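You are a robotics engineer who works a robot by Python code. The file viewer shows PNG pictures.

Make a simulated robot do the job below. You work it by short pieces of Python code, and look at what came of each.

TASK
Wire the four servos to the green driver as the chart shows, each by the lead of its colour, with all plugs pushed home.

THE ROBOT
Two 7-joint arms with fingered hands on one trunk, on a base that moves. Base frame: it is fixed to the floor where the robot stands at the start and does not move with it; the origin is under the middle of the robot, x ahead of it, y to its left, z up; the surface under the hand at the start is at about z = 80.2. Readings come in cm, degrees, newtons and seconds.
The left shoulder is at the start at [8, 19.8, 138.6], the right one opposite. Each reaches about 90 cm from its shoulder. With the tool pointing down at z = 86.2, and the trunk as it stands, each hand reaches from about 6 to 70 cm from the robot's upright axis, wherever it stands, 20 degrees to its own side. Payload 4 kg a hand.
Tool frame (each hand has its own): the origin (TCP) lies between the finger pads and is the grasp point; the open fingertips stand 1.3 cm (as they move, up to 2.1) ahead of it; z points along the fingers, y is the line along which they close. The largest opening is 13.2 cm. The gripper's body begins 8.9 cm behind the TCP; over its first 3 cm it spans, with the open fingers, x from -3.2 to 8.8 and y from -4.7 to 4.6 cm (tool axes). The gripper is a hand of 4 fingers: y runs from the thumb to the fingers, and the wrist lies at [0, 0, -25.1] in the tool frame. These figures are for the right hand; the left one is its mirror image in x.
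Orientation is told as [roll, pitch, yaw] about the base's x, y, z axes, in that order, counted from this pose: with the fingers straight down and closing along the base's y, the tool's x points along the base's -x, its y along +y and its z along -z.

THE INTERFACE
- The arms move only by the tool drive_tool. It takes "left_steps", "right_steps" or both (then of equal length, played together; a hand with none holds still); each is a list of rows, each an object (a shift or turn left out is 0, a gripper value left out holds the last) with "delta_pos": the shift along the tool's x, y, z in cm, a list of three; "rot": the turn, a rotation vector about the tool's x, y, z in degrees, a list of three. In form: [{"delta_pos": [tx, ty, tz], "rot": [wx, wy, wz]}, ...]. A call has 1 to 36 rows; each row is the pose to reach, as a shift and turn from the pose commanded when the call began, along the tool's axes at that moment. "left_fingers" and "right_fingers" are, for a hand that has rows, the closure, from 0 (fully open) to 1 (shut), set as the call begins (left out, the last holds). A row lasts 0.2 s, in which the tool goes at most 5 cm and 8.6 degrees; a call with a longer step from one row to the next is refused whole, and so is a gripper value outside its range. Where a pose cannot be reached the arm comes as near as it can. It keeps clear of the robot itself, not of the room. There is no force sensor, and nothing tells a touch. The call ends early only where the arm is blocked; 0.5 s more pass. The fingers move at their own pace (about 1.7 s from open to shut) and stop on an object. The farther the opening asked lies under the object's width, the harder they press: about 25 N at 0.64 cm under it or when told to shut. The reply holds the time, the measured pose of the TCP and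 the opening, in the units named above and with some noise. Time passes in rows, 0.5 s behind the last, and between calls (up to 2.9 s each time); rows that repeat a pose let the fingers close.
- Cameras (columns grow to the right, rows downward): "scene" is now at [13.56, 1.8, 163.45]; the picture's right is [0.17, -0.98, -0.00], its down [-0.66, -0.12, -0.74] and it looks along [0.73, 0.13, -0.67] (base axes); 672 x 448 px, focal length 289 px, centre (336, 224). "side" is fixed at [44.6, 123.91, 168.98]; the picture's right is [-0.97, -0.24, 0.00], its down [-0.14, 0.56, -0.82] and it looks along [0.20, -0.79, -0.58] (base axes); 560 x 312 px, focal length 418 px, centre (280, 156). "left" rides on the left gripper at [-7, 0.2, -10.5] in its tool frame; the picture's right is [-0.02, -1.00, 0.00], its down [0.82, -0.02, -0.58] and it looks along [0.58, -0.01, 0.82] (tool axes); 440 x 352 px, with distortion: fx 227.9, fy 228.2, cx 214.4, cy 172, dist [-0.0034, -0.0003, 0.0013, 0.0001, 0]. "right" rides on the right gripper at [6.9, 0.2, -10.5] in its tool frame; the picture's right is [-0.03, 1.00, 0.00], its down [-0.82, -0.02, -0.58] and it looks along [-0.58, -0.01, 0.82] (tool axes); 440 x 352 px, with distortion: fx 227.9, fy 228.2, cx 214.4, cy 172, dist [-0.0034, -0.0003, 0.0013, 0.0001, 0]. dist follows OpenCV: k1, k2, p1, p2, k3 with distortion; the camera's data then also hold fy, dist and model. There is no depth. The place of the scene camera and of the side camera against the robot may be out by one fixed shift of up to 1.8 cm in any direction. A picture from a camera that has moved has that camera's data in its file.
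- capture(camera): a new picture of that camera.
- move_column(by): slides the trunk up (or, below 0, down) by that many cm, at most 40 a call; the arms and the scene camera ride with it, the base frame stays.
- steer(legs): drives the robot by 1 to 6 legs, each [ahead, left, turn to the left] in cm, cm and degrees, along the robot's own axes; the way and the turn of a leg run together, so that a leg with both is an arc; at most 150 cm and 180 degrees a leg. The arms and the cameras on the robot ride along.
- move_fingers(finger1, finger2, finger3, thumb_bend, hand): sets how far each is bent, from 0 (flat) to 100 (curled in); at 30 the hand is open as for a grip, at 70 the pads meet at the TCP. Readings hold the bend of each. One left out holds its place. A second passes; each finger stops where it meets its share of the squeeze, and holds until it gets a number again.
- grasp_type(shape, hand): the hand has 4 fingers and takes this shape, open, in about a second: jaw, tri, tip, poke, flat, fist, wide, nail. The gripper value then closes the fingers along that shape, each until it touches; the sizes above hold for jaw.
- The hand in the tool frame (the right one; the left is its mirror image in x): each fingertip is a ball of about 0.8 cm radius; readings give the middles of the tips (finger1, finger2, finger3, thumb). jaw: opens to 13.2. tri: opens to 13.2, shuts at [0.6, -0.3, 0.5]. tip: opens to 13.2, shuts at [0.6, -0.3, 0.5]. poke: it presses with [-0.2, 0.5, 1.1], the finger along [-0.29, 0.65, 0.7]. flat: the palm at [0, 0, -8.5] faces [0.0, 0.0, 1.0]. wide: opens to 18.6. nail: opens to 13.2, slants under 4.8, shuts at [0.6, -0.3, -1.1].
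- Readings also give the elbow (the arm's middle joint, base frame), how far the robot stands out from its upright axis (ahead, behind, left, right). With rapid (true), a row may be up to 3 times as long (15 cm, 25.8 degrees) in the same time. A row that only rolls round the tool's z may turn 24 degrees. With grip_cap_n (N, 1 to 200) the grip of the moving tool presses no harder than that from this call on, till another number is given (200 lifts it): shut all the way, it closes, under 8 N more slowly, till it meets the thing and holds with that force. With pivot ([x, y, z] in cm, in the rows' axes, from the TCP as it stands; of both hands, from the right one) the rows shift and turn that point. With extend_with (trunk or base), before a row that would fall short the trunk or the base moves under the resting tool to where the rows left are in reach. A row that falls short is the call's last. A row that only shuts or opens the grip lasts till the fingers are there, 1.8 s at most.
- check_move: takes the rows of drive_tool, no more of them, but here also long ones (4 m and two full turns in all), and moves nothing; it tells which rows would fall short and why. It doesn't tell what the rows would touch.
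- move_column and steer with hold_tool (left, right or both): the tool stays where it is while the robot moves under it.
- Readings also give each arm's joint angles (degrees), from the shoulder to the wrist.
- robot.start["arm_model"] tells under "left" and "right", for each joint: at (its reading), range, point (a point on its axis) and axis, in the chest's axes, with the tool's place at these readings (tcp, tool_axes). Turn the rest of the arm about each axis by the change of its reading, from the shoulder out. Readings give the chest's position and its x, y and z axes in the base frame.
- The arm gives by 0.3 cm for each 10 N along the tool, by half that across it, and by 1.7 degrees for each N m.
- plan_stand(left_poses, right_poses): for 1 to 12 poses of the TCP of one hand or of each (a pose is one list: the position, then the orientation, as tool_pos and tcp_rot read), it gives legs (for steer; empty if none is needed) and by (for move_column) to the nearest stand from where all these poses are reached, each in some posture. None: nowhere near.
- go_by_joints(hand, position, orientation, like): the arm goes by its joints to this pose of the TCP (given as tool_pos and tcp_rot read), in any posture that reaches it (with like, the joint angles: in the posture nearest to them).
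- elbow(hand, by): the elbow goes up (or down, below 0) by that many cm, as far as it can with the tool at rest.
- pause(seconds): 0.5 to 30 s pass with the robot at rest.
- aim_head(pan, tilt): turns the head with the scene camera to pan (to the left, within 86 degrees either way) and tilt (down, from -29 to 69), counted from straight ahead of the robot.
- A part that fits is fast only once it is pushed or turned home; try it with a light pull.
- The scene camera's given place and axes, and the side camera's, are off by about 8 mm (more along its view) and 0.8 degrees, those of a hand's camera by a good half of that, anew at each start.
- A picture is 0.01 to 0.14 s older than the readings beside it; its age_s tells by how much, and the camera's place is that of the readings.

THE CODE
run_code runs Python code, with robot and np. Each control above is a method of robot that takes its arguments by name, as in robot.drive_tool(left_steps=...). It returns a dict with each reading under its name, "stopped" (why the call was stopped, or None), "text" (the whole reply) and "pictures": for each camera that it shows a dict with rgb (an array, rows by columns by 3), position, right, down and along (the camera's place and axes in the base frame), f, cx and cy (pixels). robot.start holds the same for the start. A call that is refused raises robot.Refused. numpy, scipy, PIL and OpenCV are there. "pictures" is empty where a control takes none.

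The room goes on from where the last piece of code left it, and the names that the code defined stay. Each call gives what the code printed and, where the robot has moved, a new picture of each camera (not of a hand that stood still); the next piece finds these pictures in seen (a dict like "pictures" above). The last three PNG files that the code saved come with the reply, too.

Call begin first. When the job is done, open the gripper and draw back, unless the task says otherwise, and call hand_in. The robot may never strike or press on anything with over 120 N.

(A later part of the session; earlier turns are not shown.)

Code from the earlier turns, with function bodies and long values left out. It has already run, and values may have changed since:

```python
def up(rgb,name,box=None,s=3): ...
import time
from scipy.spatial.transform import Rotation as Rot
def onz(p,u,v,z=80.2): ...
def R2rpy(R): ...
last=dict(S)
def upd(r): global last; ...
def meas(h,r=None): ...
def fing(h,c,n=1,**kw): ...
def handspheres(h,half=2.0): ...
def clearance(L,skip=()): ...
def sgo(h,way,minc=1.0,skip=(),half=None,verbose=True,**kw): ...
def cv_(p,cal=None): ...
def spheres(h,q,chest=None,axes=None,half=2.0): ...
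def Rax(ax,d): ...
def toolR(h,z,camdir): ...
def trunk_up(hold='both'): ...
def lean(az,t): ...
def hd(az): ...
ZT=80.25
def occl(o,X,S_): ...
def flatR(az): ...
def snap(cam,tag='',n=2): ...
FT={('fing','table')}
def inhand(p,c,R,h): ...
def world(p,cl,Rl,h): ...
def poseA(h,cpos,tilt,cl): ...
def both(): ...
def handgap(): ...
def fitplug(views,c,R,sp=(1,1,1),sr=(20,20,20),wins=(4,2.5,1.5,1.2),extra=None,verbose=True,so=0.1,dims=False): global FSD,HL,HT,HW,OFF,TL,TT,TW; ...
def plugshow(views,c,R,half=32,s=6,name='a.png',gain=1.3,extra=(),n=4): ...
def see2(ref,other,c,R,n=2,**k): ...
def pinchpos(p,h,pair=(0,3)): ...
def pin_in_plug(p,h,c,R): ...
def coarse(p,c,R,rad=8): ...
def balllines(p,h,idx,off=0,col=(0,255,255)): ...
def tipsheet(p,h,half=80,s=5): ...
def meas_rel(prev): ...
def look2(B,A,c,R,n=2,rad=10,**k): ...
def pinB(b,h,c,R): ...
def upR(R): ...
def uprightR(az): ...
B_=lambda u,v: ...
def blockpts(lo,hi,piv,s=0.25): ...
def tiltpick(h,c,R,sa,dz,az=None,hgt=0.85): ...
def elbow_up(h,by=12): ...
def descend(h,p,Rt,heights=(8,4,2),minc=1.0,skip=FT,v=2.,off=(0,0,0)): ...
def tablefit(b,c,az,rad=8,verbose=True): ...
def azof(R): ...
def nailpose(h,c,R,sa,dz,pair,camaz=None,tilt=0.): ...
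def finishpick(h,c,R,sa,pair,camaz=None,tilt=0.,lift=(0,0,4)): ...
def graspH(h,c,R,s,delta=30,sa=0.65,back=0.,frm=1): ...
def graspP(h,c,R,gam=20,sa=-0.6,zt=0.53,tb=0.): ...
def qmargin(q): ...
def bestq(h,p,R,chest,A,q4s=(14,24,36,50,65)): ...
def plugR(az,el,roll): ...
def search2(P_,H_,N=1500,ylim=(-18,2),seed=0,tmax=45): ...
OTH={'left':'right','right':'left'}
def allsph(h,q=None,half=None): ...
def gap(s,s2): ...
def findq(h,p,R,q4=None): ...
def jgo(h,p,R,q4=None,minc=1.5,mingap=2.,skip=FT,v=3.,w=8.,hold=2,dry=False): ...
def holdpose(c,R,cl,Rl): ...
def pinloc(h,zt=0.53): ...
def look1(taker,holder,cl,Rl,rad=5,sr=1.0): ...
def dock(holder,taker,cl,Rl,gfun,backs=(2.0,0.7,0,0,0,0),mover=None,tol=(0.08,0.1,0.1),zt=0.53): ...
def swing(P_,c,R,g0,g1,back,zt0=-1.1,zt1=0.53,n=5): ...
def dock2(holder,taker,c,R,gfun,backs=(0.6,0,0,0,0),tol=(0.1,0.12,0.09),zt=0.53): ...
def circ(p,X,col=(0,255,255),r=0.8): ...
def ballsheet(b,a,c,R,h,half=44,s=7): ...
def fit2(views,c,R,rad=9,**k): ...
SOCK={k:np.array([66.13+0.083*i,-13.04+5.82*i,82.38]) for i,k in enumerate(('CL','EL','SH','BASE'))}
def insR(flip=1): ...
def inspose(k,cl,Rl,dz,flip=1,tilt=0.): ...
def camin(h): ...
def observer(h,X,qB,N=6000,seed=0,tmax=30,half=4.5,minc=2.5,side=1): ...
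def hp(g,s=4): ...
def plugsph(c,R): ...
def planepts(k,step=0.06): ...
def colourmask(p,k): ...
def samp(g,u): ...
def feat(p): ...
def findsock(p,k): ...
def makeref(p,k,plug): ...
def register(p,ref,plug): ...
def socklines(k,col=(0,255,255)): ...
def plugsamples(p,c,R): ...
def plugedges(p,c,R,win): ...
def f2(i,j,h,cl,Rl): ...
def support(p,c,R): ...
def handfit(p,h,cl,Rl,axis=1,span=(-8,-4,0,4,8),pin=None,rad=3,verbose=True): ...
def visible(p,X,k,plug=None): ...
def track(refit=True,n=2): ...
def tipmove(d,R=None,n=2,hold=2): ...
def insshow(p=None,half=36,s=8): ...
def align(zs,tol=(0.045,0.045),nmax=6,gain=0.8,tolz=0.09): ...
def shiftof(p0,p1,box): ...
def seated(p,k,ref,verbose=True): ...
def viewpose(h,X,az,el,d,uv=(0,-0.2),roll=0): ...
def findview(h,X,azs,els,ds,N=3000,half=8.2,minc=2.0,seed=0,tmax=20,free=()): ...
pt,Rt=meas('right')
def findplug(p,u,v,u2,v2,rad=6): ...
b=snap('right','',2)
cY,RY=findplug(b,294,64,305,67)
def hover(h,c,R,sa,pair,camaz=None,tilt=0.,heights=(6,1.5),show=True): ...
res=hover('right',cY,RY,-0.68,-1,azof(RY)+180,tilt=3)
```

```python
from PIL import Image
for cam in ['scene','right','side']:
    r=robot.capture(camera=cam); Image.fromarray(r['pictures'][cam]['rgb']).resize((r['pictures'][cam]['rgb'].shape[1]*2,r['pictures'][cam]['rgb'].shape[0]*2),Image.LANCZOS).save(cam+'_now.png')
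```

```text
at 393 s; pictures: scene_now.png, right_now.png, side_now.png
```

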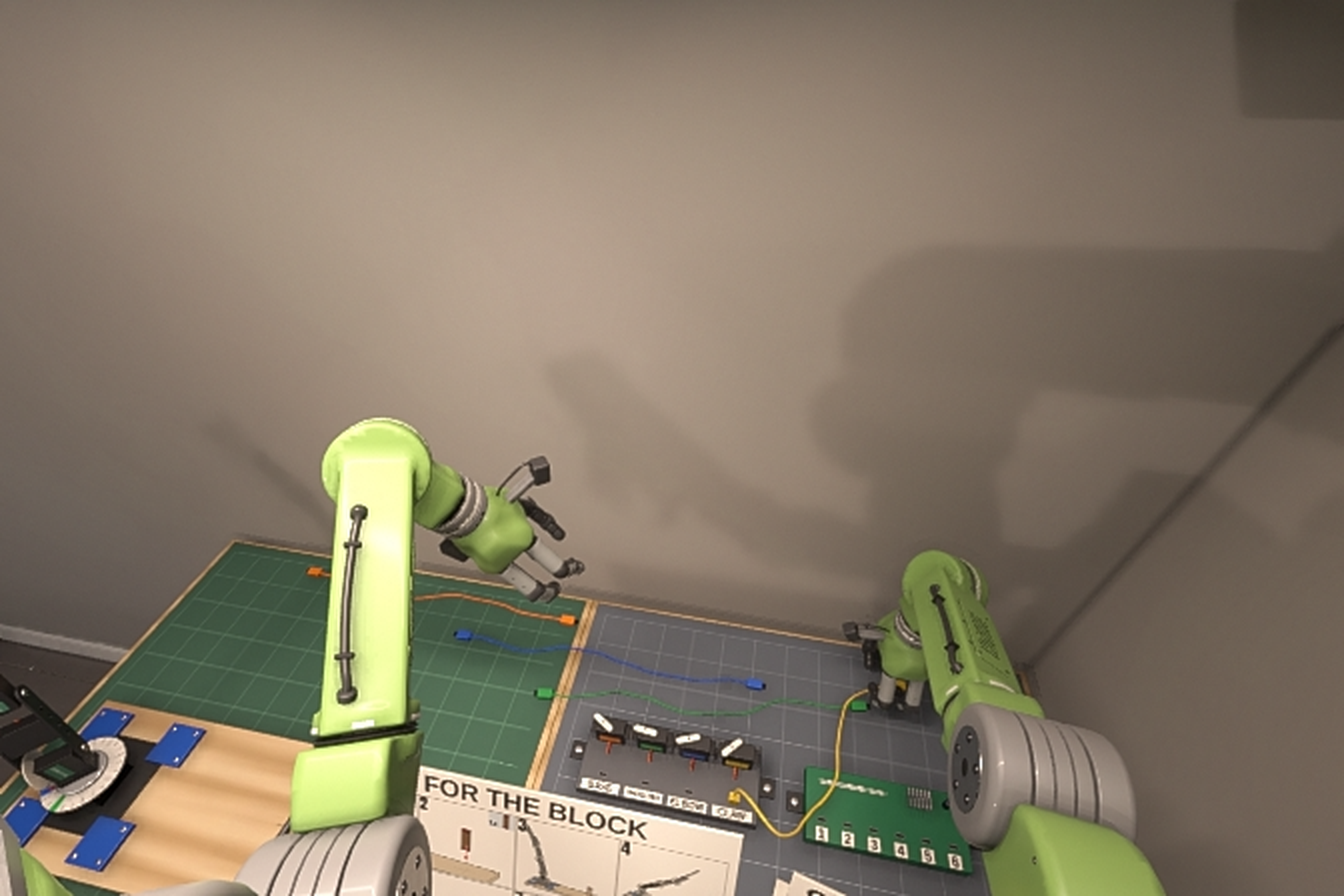

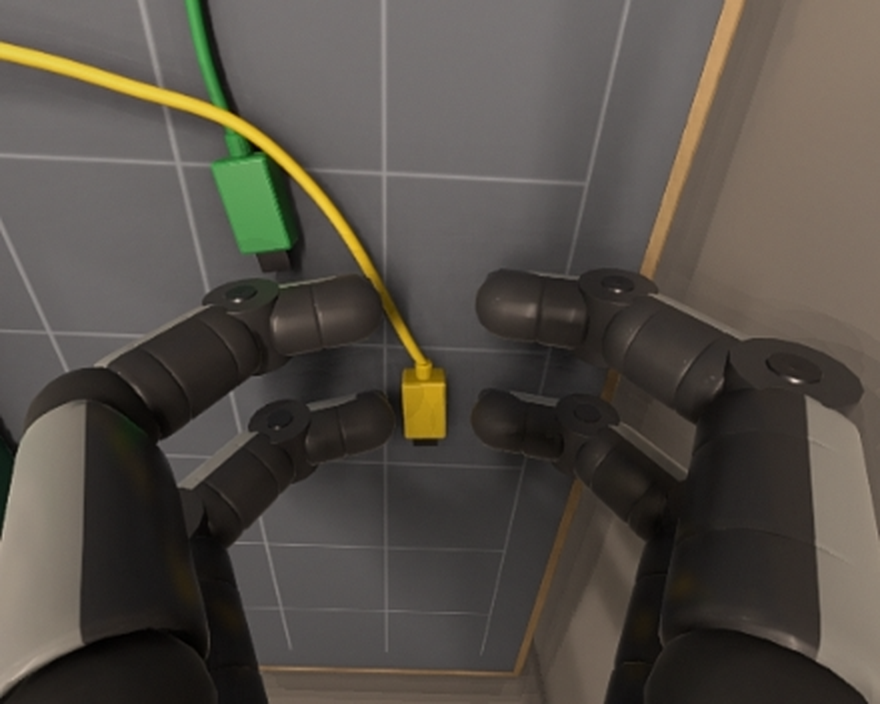

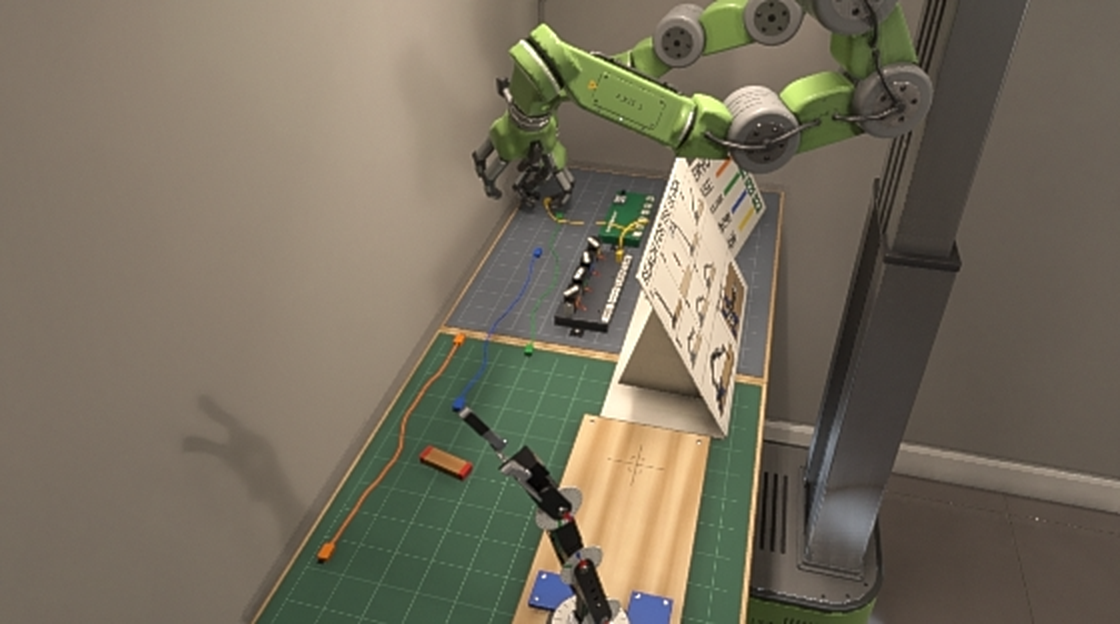

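```python
cl,Rl=finishpick('right',*res,-0.68,-1,azof(res[1])+180,tilt=3)
both()
```

```text
pick err [ 0.17 -0.02 -0.05] height 0.39
touch z 80.02 wanted 80.02
[[1.86, 0.41, -1.07], [-1.78, 1.33, -1.07], [-1.81, -1.17, -1.06], [1.78, -0.6, -1.1]]
[[1.75, 0.32, -0.99], [-1.78, 1.33, -1.07], [-1.81, -1.17, -1.06], [1.78, -0.6, -1.1]]
plug c [ 86.93 -36.58  84.56] axis [0.113, -0.993, 0.016] w [0.993, 0.113, -0.025] n [96] res [0.14] sd [0.05 0.01 0.05 0.99 0.39 0.35] off []
in hand [-2.7   0.07 -0.84] [[-1.0, 0.06, 0.07], [0.06, 1.0, 0.02], [-0.07, 0.03, -1.0]] pinch in plug [-0.88  0.05  0.29]
left [  18.  -29.   91.   54.   74. -128.   77.] z 141.46 fing-wall 9.0, upper-chart 10.8, cam-wall 11.1
right [  6.  20.  39.  17.  30. -91.  17.] z 141.46 fing-wall 1.1, neck-wall 2.0, body-wall 2.1
at 402 s; pictures: scene, right, side, a.png
```

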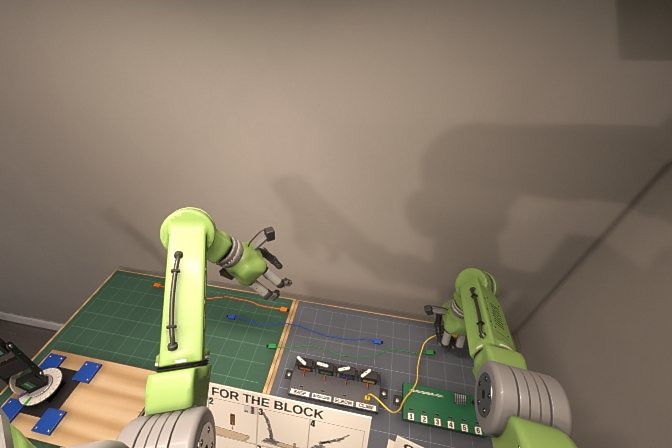

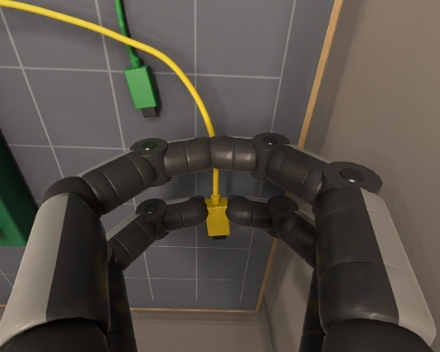

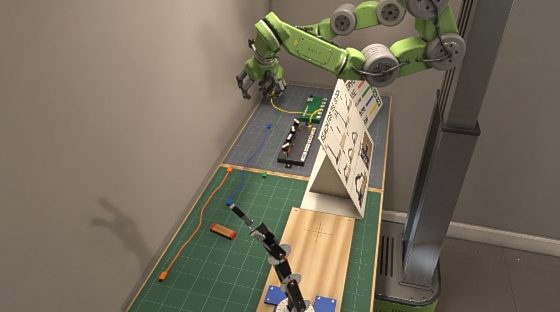

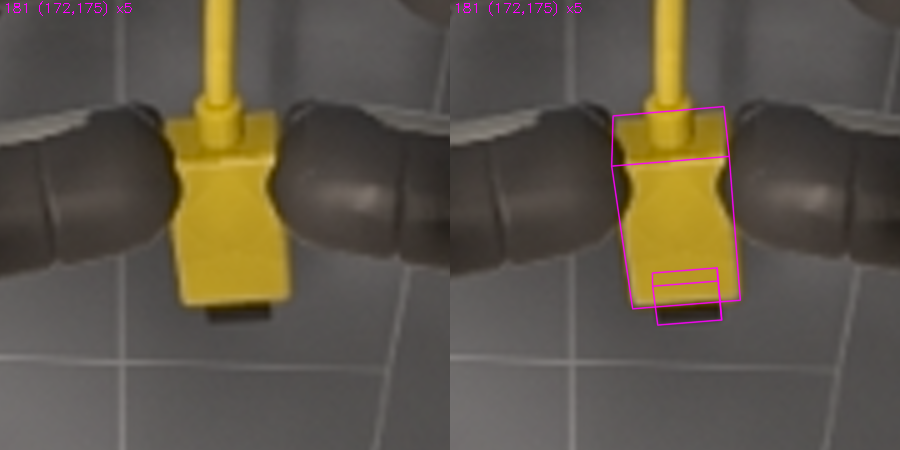

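```python
cH=np.array([75.5,-8,106.]); RH=plugR(106,20,-20)
p,R=meas('right')
sgo('right',[(p+[-2.5,2,5],R)],skip=FT,minc=0.5,v=1.5)
cm=np.array([82,-22,98.]); Rm=plugR(5,5,0)
r=jgo('right',*holdpose(cm,Rm,cl,Rl),v=2,w=7)
b=snap('right','',2); cw,Rw=fit2([b],*world(b,cl,Rl,'right'),sp=(.2,.2,.08),sr=(5,15,5)); print(inhand(b,cw,Rw,'right')); plugshow([b],cw,Rw,half=45,s=5)
jgo('right',*holdpose(cH-RH[:,0]*5,RH,cl,Rl),dry=True)
```

```text
right [ 83.97 -31.81  88.91] [  0.    3.2 -86.8] q [   4.    4.   60.   21.   35. -103.   24.] pred [   4.    5.   59.   21.   35. -102.   24.] z 141.46 | fing-wall 3.6, neck-wall 4.6, body-wall 4.6
right [ 79.55 -21.85  96.9 ] err 0.4 q [  -9.  -13.   75.   38.   44. -124.  -39.] plan [  -9.  -15.   88.   21.   39. -114.  -45.] z 141.11 body-wall 8.7, neck-wall 9.5 | path fing-wall 3.7 gap 25.5
plug c [ 82.27 -21.79  97.94] axis [0.993, 0.064, 0.1] w [-0.066, 0.998, 0.023] n [94] res [0.11] sd [0.05 0.01 0.05 1.03 0.38 0.37] off []
(array([-2.72,  0.09, -0.83]), array([[-1.  ,  0.04,  0.09],
       [ 0.04,  1.  , -0.  ],
       [-0.09,  0.  , -1.  ]]))
dry right [ -10.  -36.   89.   54.   52. -109. -141.] body-wall 9.0, fing-wall 9.6, neck-wall 9.9, fore-wall 10.9 gap 21.0 z 97..103
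at 407 s; pictures: scene, right, side, a.png
```

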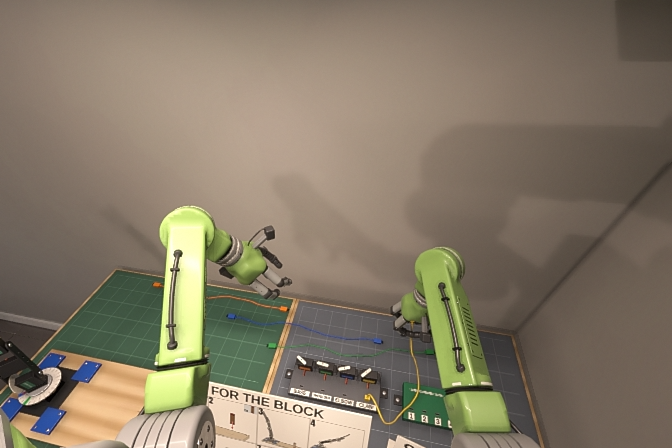

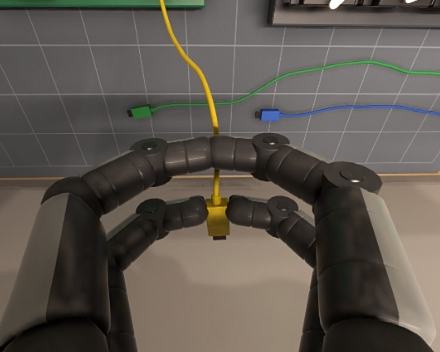

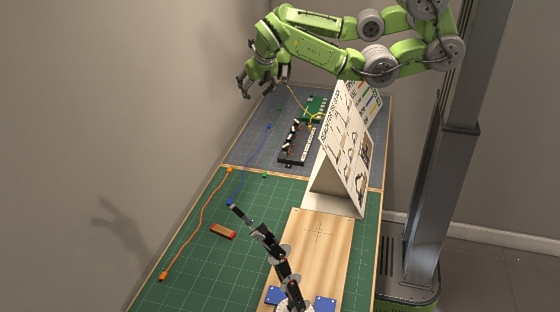

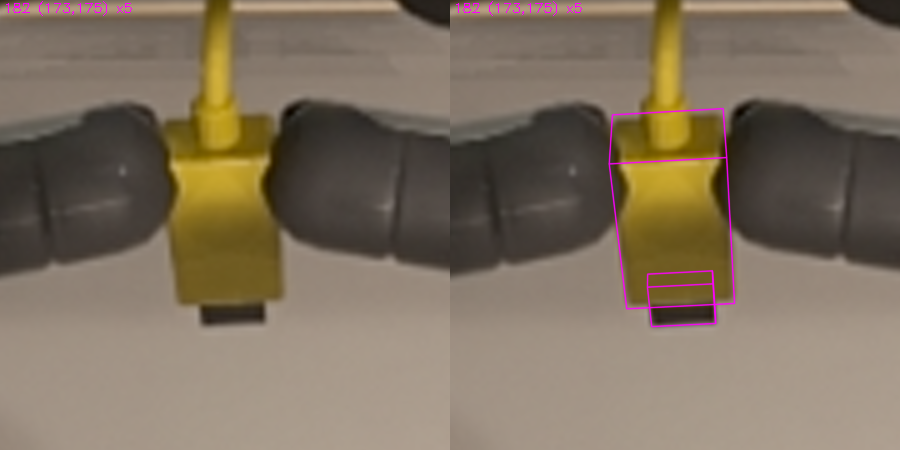

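```python
cl,Rl=inhand(b,cw,Rw,'right')
r=jgo('right',*holdpose(cH-RH[:,0]*5,RH,cl,Rl),v=2,w=7)
if r is not None:
    fing('left',0.82)
    r=jgo('left',*graspH('left',cH,RH,-1,back=1.5))
    trunk_up()
    a=snap('right','',2); b=snap('left','',2)
    c,R=world(a,cl,Rl,'right'); c,R=fit2([a,b],c,R,sp=(.2,.2,.2),sr=(6,12,6)); print(inhand(a,c,R,'right')); plugshow([a,b],c,R,half=40,s=5); both(); print(handgap())
```

```text
right [ 77.45 -14.89 103.03] err 0.3 q [ -11.  -27.   69.   74.   55. -118. -134.] plan [ -11.  -36.   87.   57.   50. -108. -142.] z 141.18 upper-chart2 10.3, fore-chart2 10.7 | path body-wall 9.0 gap 20.9
left [ 73.29  -4.84 106.89] err 0.2 q [   9.  -12.   91.    5.  113. -141.  120.] plan [   9.  -12.   82.   18.  117. -144.  127.] z 141.02 upper-chart 8.0, cam-wall 8.3 | path upper-chart 6.3 gap 6.5
plug c [ 76.71 -12.72 104.43] axis [-0.235, 0.914, 0.332] w [-0.94, -0.127, -0.317] n [98, 104] res [0.16, 0.26] sd [0.04 0.01 0.04 0.52 0.22 0.54] off [[-0.04, -0.02, 0.16]]
(array([-2.71,  0.09, -0.86]), array([[-1.  ,  0.02,  0.07],
       [ 0.02,  1.  ,  0.  ],
       [-0.07,  0.  , -1.  ]]))
left [   9.  -11.   89.    4.  111. -139.  117.] z 142.48 cam-wall 8.3, upper-chart 8.6, fore-chart 9.0
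right [ -11.  -28.   69.   72.   53. -115. -137.] z 142.48 upper-chart2 11.2, fing-wall 11.4, fore-chart2 11.6
[(6.821384426537499, 'fing', 'fing'), (8.216974050348353, 'fing', 'body'), (11.34603412376641, 'fing', 'neck'), (14.224393032833538, 'cam', 'fing'), (14.387869501200264, 'body', 'body'), (14.391142773219629, 'fing', 'cam'), (14.775602452293855, 'body', 'fing'), (16.055230249349464, 'cam', 'body'), (17.465271155099632, 'body', 'neck'), (18.283666360445192, 'fing', 'fore'), (19.04404255663585, 'neck', 'fing'), (19.077945385570363, 'neck', 'body'), (19.426723675785524, 'cam', 'neck'), (21.523973164536915, 'body', 'cam'), (22.11687984523982, 'neck', 'neck'), (22.60060982990737, 'body', 'fore'), (22.85079966929811, 'cam', 'cam'), (24.645787354900484, 'fing', 'upper'), (25.05071021312369, 'cam', 'fore'), (25.317292906859073, 'fore', 'body'), (26.230690284325743, 'neck', 'cam'), (26.349916531328518, 'upper', 'body'), (26.82557251297301, 'neck', 'fore'), (26.978082863262067, 'fore', 'fing'), (27.71173089708526, 'fore', 'neck'), (27.898991786419405, 'upper', 'upper'), (28.10559830804092, 'upper', 'neck'), (28.530421221924747, 'upper', 'fing'), (29.34390238729499, 'upper', 'fore'), (30.00689681429641, 'fore', 'fore'), (30.931538573883593, 'body', 'upper'), (32.371500783435664, 'fore', 'upper'), (32.73711839634928, 'fore', 'cam'), (33.80498866526229, 'upper', 'cam'), (35.568608303643046, 'neck', 'upper'), (36.44597708256319, 'cam', 'upper')]
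at 416 s; pictures: scene, right, left, side, a.png
```

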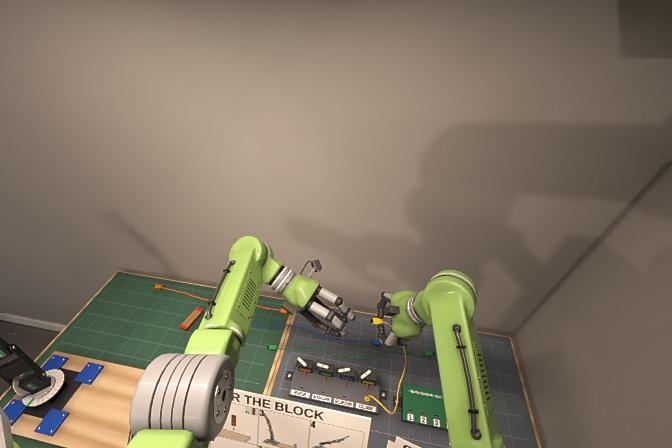

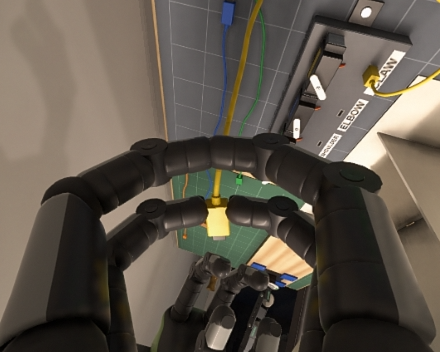

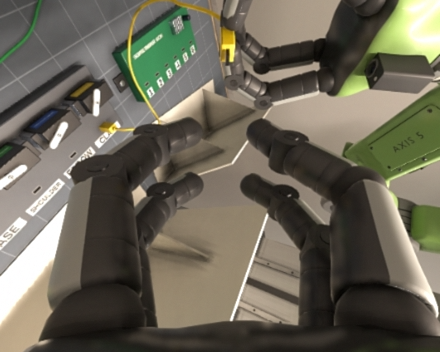

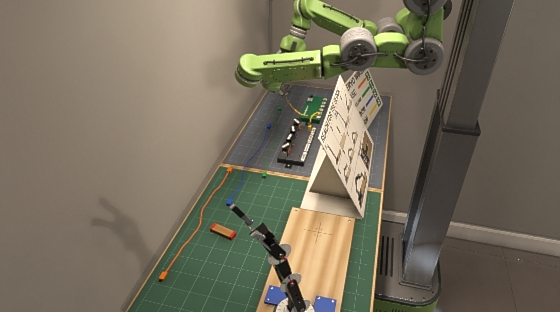

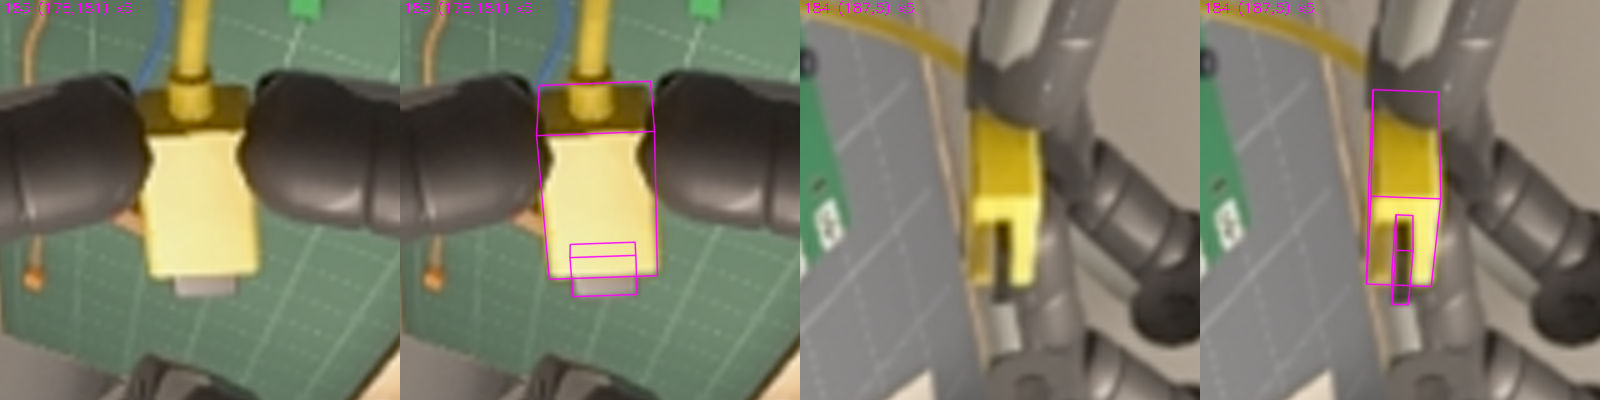

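```python
cl,Rl=inhand(a,c,R,'right')
b,a,c,R=dock('right','left',cl,Rl,lambda c,R,back:graspH('left',c,R,-1,back=back),backs=(3,1.2,0.5,0,0,0),mover='right',tol=(0.1,0.25,0.12))
OFF=[np.zeros(3),world(a,cl,Rl,'right')[0]-c]
ballsheet(b,a,c,R,'left'); print(handgap()[:2])
```

```text
back 3 pinch [ 3.72 -0.05  0.02] vis-kin [-0.09 -0.07  0.23]
 back 1.2 pinch [ 1.76 -0.   -0.14] vis-kin [-0.03  0.01  0.15]
 back 0.5 pinch [1.15 0.03 0.07] vis-kin [ 0.01 -0.04  0.16]
 back 0 pinch [ 0.77 -0.11  0.02] vis-kin [ 0.04 -0.04  0.24]
 back 0 pinch [0.63 0.05 0.07] vis-kin [ 0.02 -0.1   0.19]
[(0.17577061226601975, 'fing', 'fing'), (3.7598276905682146, 'fing', 'body')]
at 422 s; pictures: scene, right, side, a.png
```

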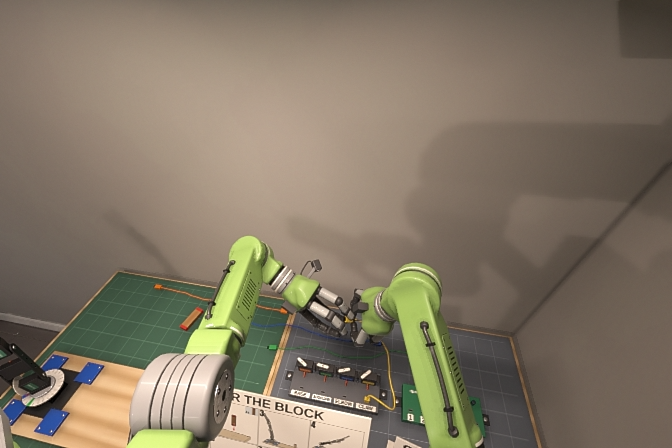

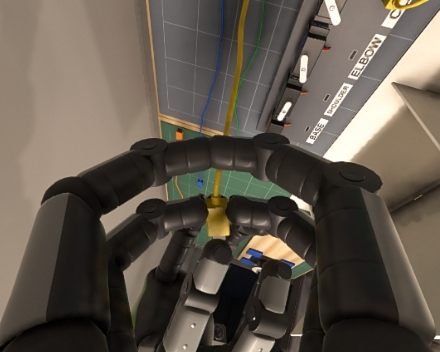

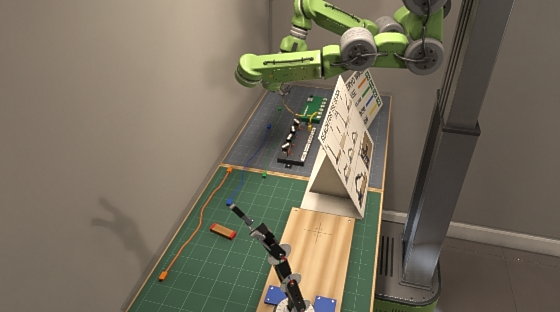

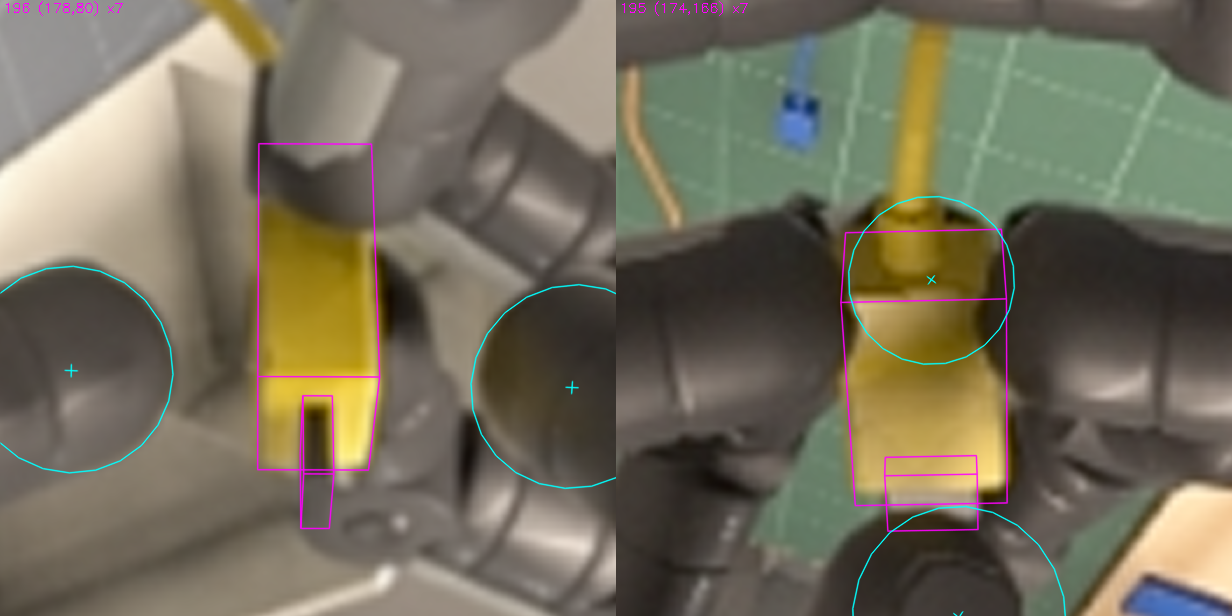

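```python
fing('left',0.96,grip_cap_n=200); upd(robot.pause(seconds=0.5)); print(last['left_fingertips'])
b,a,c,R=look2('left','right',c,R,rad=7); print('pinch',R.T@(pinchpos(b,'left',(0,3))-c)); plugshow([b,a],c,R,half=40,s=5,name='b.png')
tips=np.array(last['left_fingertips']); ok=abs(tips[0,1]-tips[3,1])>2.1
print(ok)
if ok:
    fing('right',0.72); upd(robot.pause(seconds=0.5))
    b,a,c,R=look2('left','right',c,R,rad=7); clH,RlH=inhand(b,c,R,'left'); print(clH,RlH,'pinch',R.T@(pinchpos(b,'left',(0,3))-c)); plugshow([b,a],c,R,half=40,s=5)
```

```text
[[-1.79, 1.2, 0.49], [1.85, 0.68, 0.43], [1.87, -0.72, 0.39], [-1.79, -0.94, 0.46]]
pinch [ 0.67  0.03 -0.13]
True
[-2.15  0.01  1.14] [[ 0.5   0.87 -0.02]
 [-0.01 -0.02 -1.  ]
 [-0.87  0.5  -0.  ]] pinch [ 0.75 -0.02 -0.13]
at 425 s; pictures: scene, right, left, side, b.png, a.png
```

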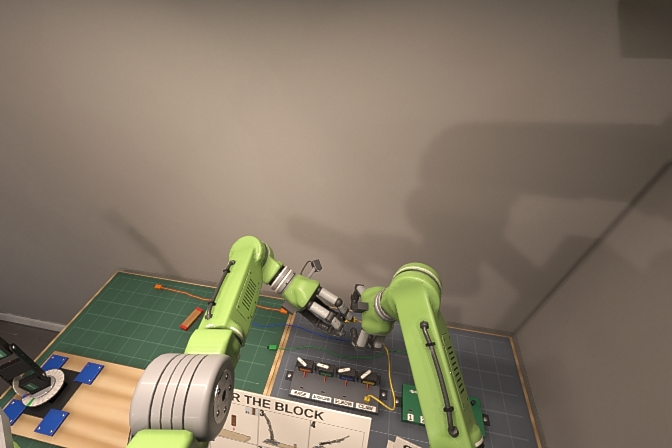

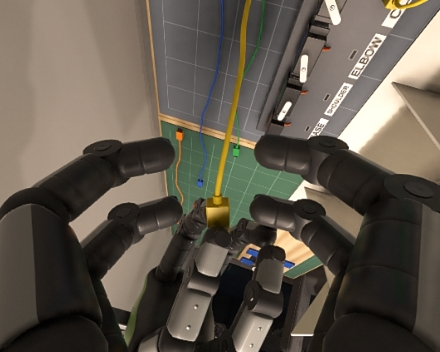

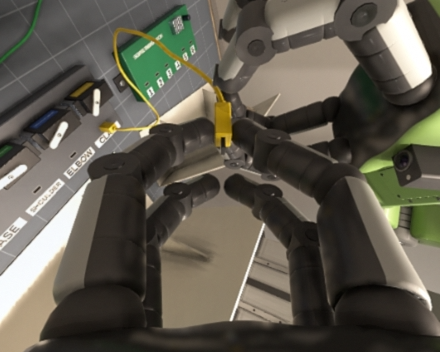

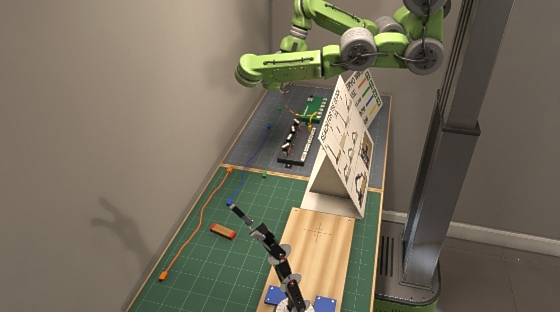

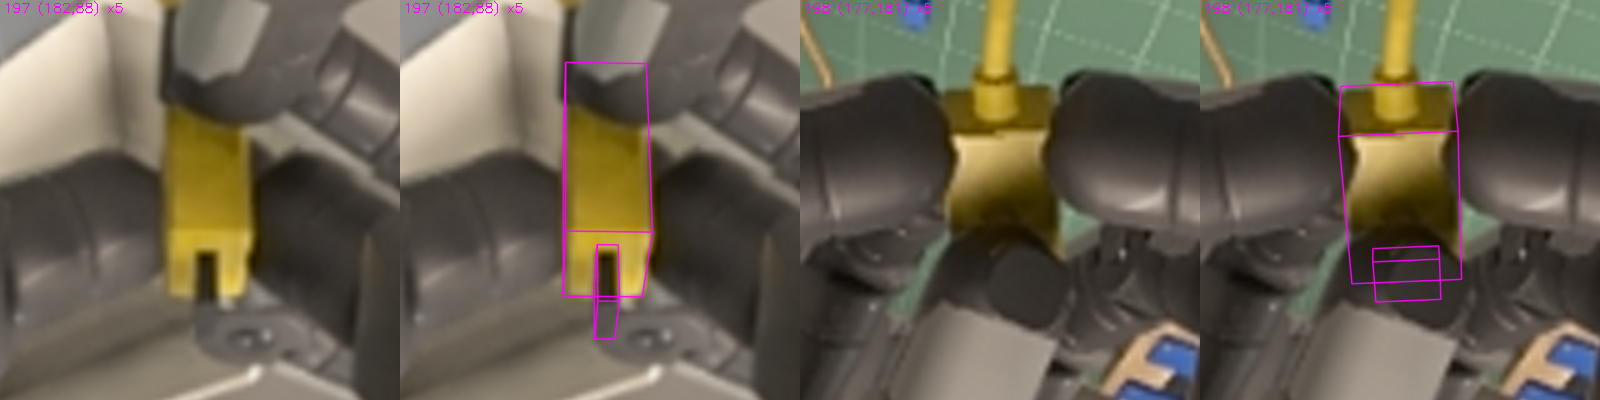

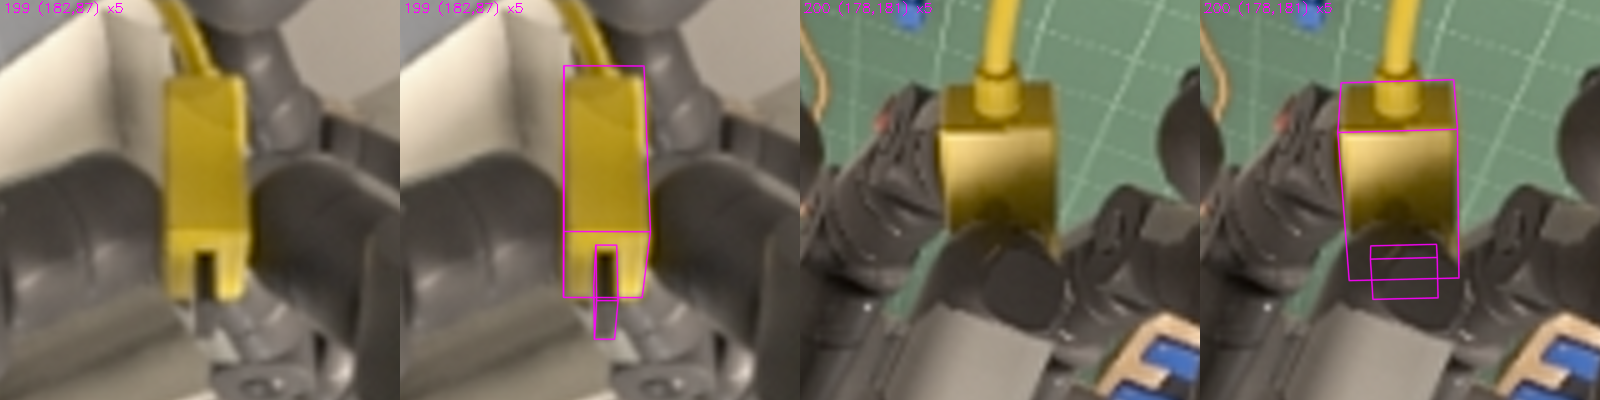

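```python
p,Rt=meas('right')
sgo('right',[(p+R[:,2]*2.5-R[:,0]*1.5,Rt),(p+R[:,2]*4.5-R[:,0]*6,Rt)],v=1.5)
upd(robot.grasp_type(shape='tip',hand='right')); fing('right',0.72)
pg,Rg=graspP('right',c,R,45,-0.6-5,0.53,3.0)
jgo('right',pg,Rg,dry=True); print(handgap()[:2])
```

```text
right [ 76.35 -15.99 106.98] [-18.4 -16.  103.2] q [  -9.  -32.   76.   73.   60. -124. -133.] pred [ -10.  -31.   76.   73.   59. -123. -133.] z 142.47 | fing-wall 12.3, fing-chart 12.4, upper-chart2 13.6
dry right [  10.  -18.   83.   18.  108. -121.   11.] fing-wall 10.7, neck-wall 11.7, body-wall 11.7, upper-chart2 11.8 gap 3.1 z 104..106
[(6.70713618333447, 'fing', 'fing'), (11.519805360958722, 'fing', 'body')]
at 430 s; pictures: scene, right, side
```

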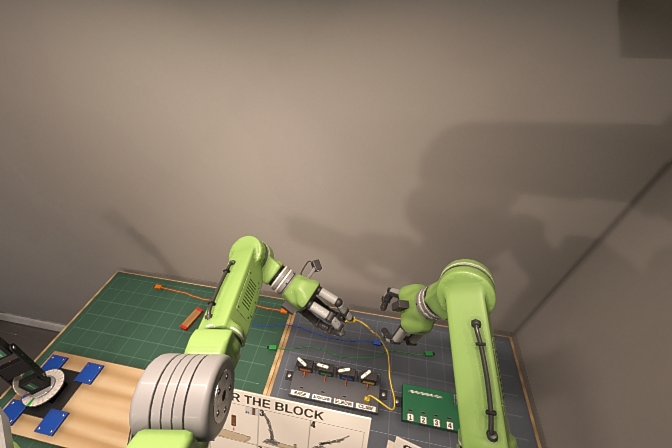

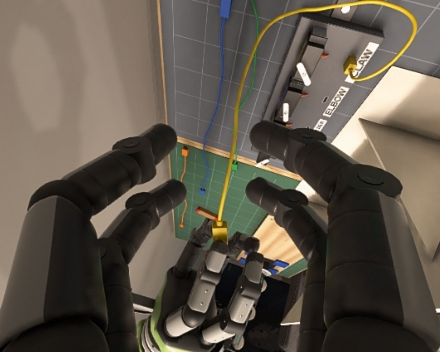

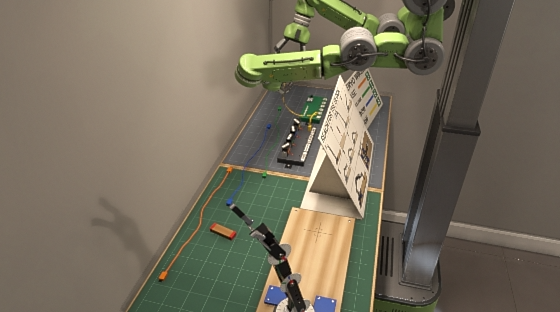

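```python
r=jgo('right',pg,Rg)
if r is not None:
    trunk_up()
    b=snap('left','',2); c,R=world(b,clH,RlH,'left')
    sgo('right',[graspP('right',c,R,32,-0.6-3.2,0.53,1.2),graspP('right',c,R,20,-0.6-1.6)],v=1.2,w=6)
    b,a,c,R=look2('right','left',c,R,rad=8); plugshow([b,a],c,R,half=40,s=5); print(handgap()[:2],OFF)
```

```text
right [ 76.49 -13.78 105.8 ] err 0.2 q [  10.  -19.   87.   15.  108. -121.   11.] plan [  10.  -18.   83.   18.  108. -121.   11.] z 141.55 fing-wall 10.8, body-wall 11.8 | path fing-wall 10.7 gap 3.1
right [ 76.02  -9.09 103.9 ] [95.1 72.3 13.9] q [   5.    4.   50.   13.  133. -131.    7.] pred [   5.    8.   52.    2.  132. -130.    1.] z 141.82 | upper-chart2 7.4, fore-chart2 7.8, neck-wall 8.8
[(2.2616246319466122, 'fing', 'fing'), (10.260248804285627, 'body', 'fing')] [array([0., 0., 0.]), array([-0.14,  0.04,  0.16])]
at 439 s; pictures: scene, right, side, a.png
```

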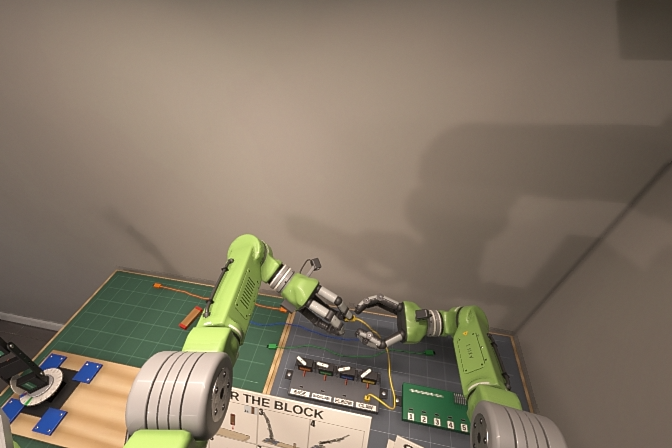

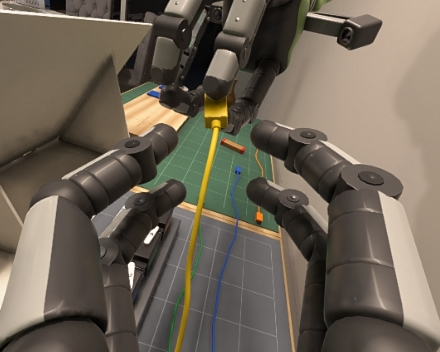

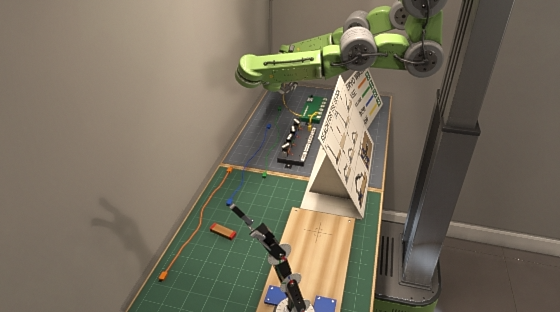

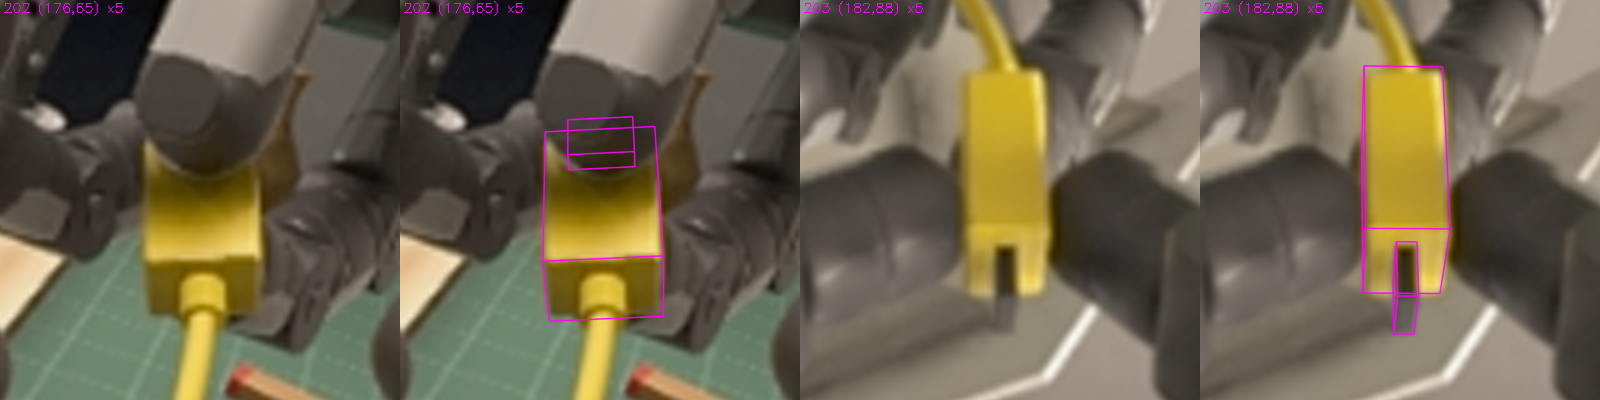

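```python
fing('right',0.82)
b,a,c,R=dock2('left','right',c,R,lambda c,R,back:graspP('right',c,R,20,-0.6-back))
ballsheet(b,a,c,R,'right'); print(handgap()[:2])
```

```text
back 0.6 pinch [-1.07 -0.12  0.06] held [-2.17  0.02  1.11] off [-0.13 -0.    0.24]
 back 0 pinch [-0.7   0.06  0.03] held [-2.14  0.01  1.17] off [-0.08  0.08  0.16]
 back 0 pinch [-0.53 -0.   -0.02] held [-2.14  0.01  1.17] off [-0.12  0.07  0.17]
[(0.7472463862852924, 'fing', 'fing'), (8.587134244221176, 'body', 'fing')]
at 442 s; pictures: scene, right, side, a.png
```

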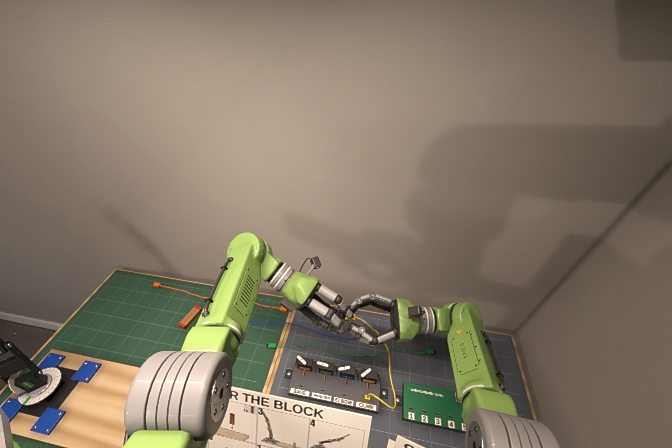

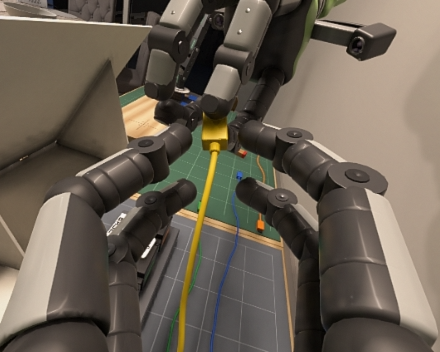

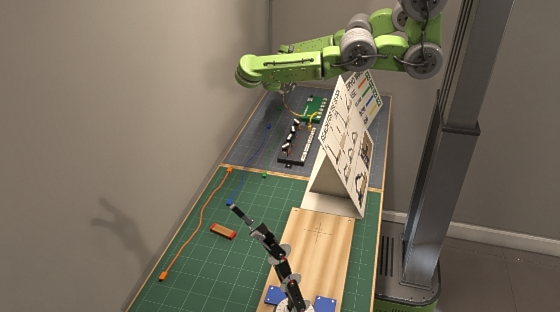

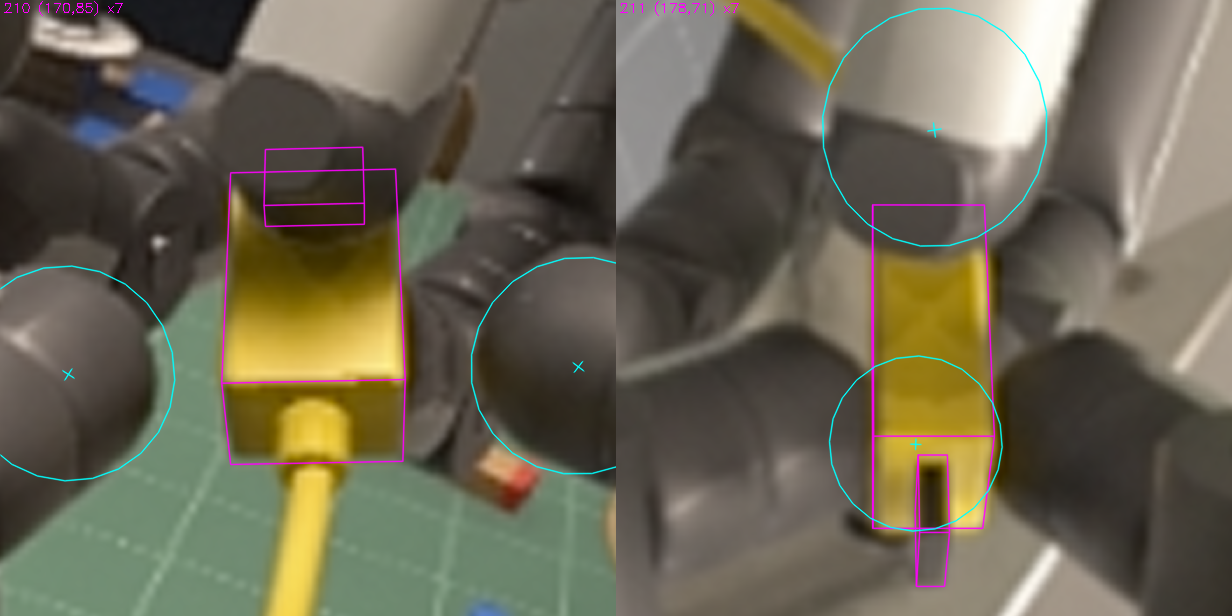

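```python
def gapof(h,pair=(0,3)):
    t=np.array(last[h+'_fingertips']); return abs(t[pair[0],1]-t[pair[1],1])
def swapgrip(P_,H_,cH_=0.7):
    row=[{'delta_pos':[0,0,0],'rot':[0,0,0]}]*2
    return upd(robot.drive_tool(**{P_+'_steps':row,H_+'_steps':row,P_+'_fingers':1.0,H_+'_fingers':cH_}))
fing('right',0.95,grip_cap_n=200); upd(robot.pause(seconds=0.5)); print(last['right_fingertips'],gapof('right'))
b,a,c,R=look2('right','left',c,R,rad=7); print('pinch',R.T@(pinchpos(b,'right',(0,3))-c)); plugshow([b,a],c,R,half=40,s=5,name='b.png')
if gapof('right')>2.55:
    swapgrip('right','left'); print(last['right_fingertips'])
    p,Rt=meas('left'); sgo('left',[(p+R[:,0]*2.5,Rt)],v=1.)
    b,a,c,R=look2('right','left',c,R,rad=7); cl,Rl=inhand(b,c,R,'right'); print(cl,Rl,'pinch',R.T@(pinchpos(b,'right',(0,3))-c)); plugshow([b,a],c,R,half=40,s=5)
    cl,Rl=handfit(b,'right',cl,Rl)
```

```text
[[1.85, 1.13, 0.47], [-1.76, 0.45, 0.25], [-1.78, -0.49, 0.22], [1.78, -1.17, 0.43]] 2.3
pinch [-0.63 -0.01  0.05]
at 444 s; pictures: scene, right, side, b.png
```

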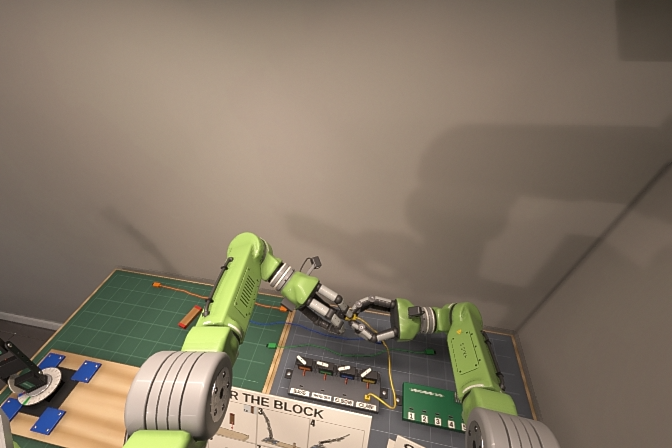

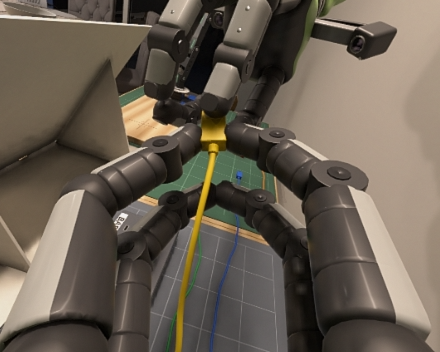

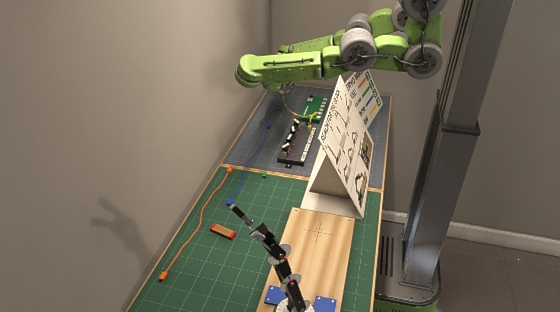

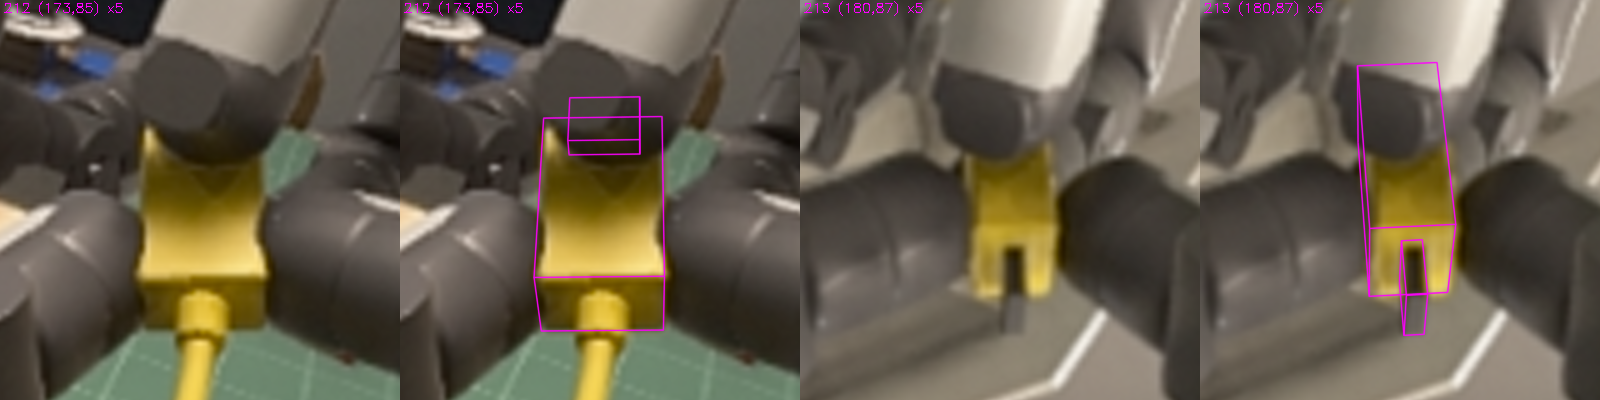

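```python
swapgrip('right','left'); print(last['right_fingertips'])
p,Rt=meas('left'); sgo('left',[(p+R[:,0]*2.5,Rt)],v=1.)
b,a,c,R=look2('right','left',c,R,rad=7); cl,Rl=inhand(b,c,R,'right'); print(cl,Rl,'pinch',R.T@(pinchpos(b,'right',(0,3))-c)); plugshow([b,a],c,R,half=40,s=5)
cl2,Rl2=handfit(b,'right',cl,Rl)
```

```text
[[1.85, 1.13, 0.47], [-1.76, 0.45, 0.25], [-1.78, -0.49, 0.22], [1.86, -1.04, 0.45]]
left [ 72.67  -2.69 107.8 ] [-62.9  -6.3 -19.3] q [  12.  -12.   95.    1.  116. -146.  122.] pred [  12.  -12.   94.    2.  116. -146.  122.] z 140.84 | upper-chart 8.8, cam-wall 8.9, fore-chart 9.2
[2.01 0.03 0.89] [[ 0.34  0.    0.94]
 [-0.01 -1.    0.01]
 [ 0.94 -0.01 -0.34]] pinch [-0.46 -0.01  0.  ]
grip: gamma 19.8 yaw -0.8 roll 0.5 pinch [-0.41 -0.02 -0.08] support 8.36
at 447 s; pictures: scene, left, side, a.png
```

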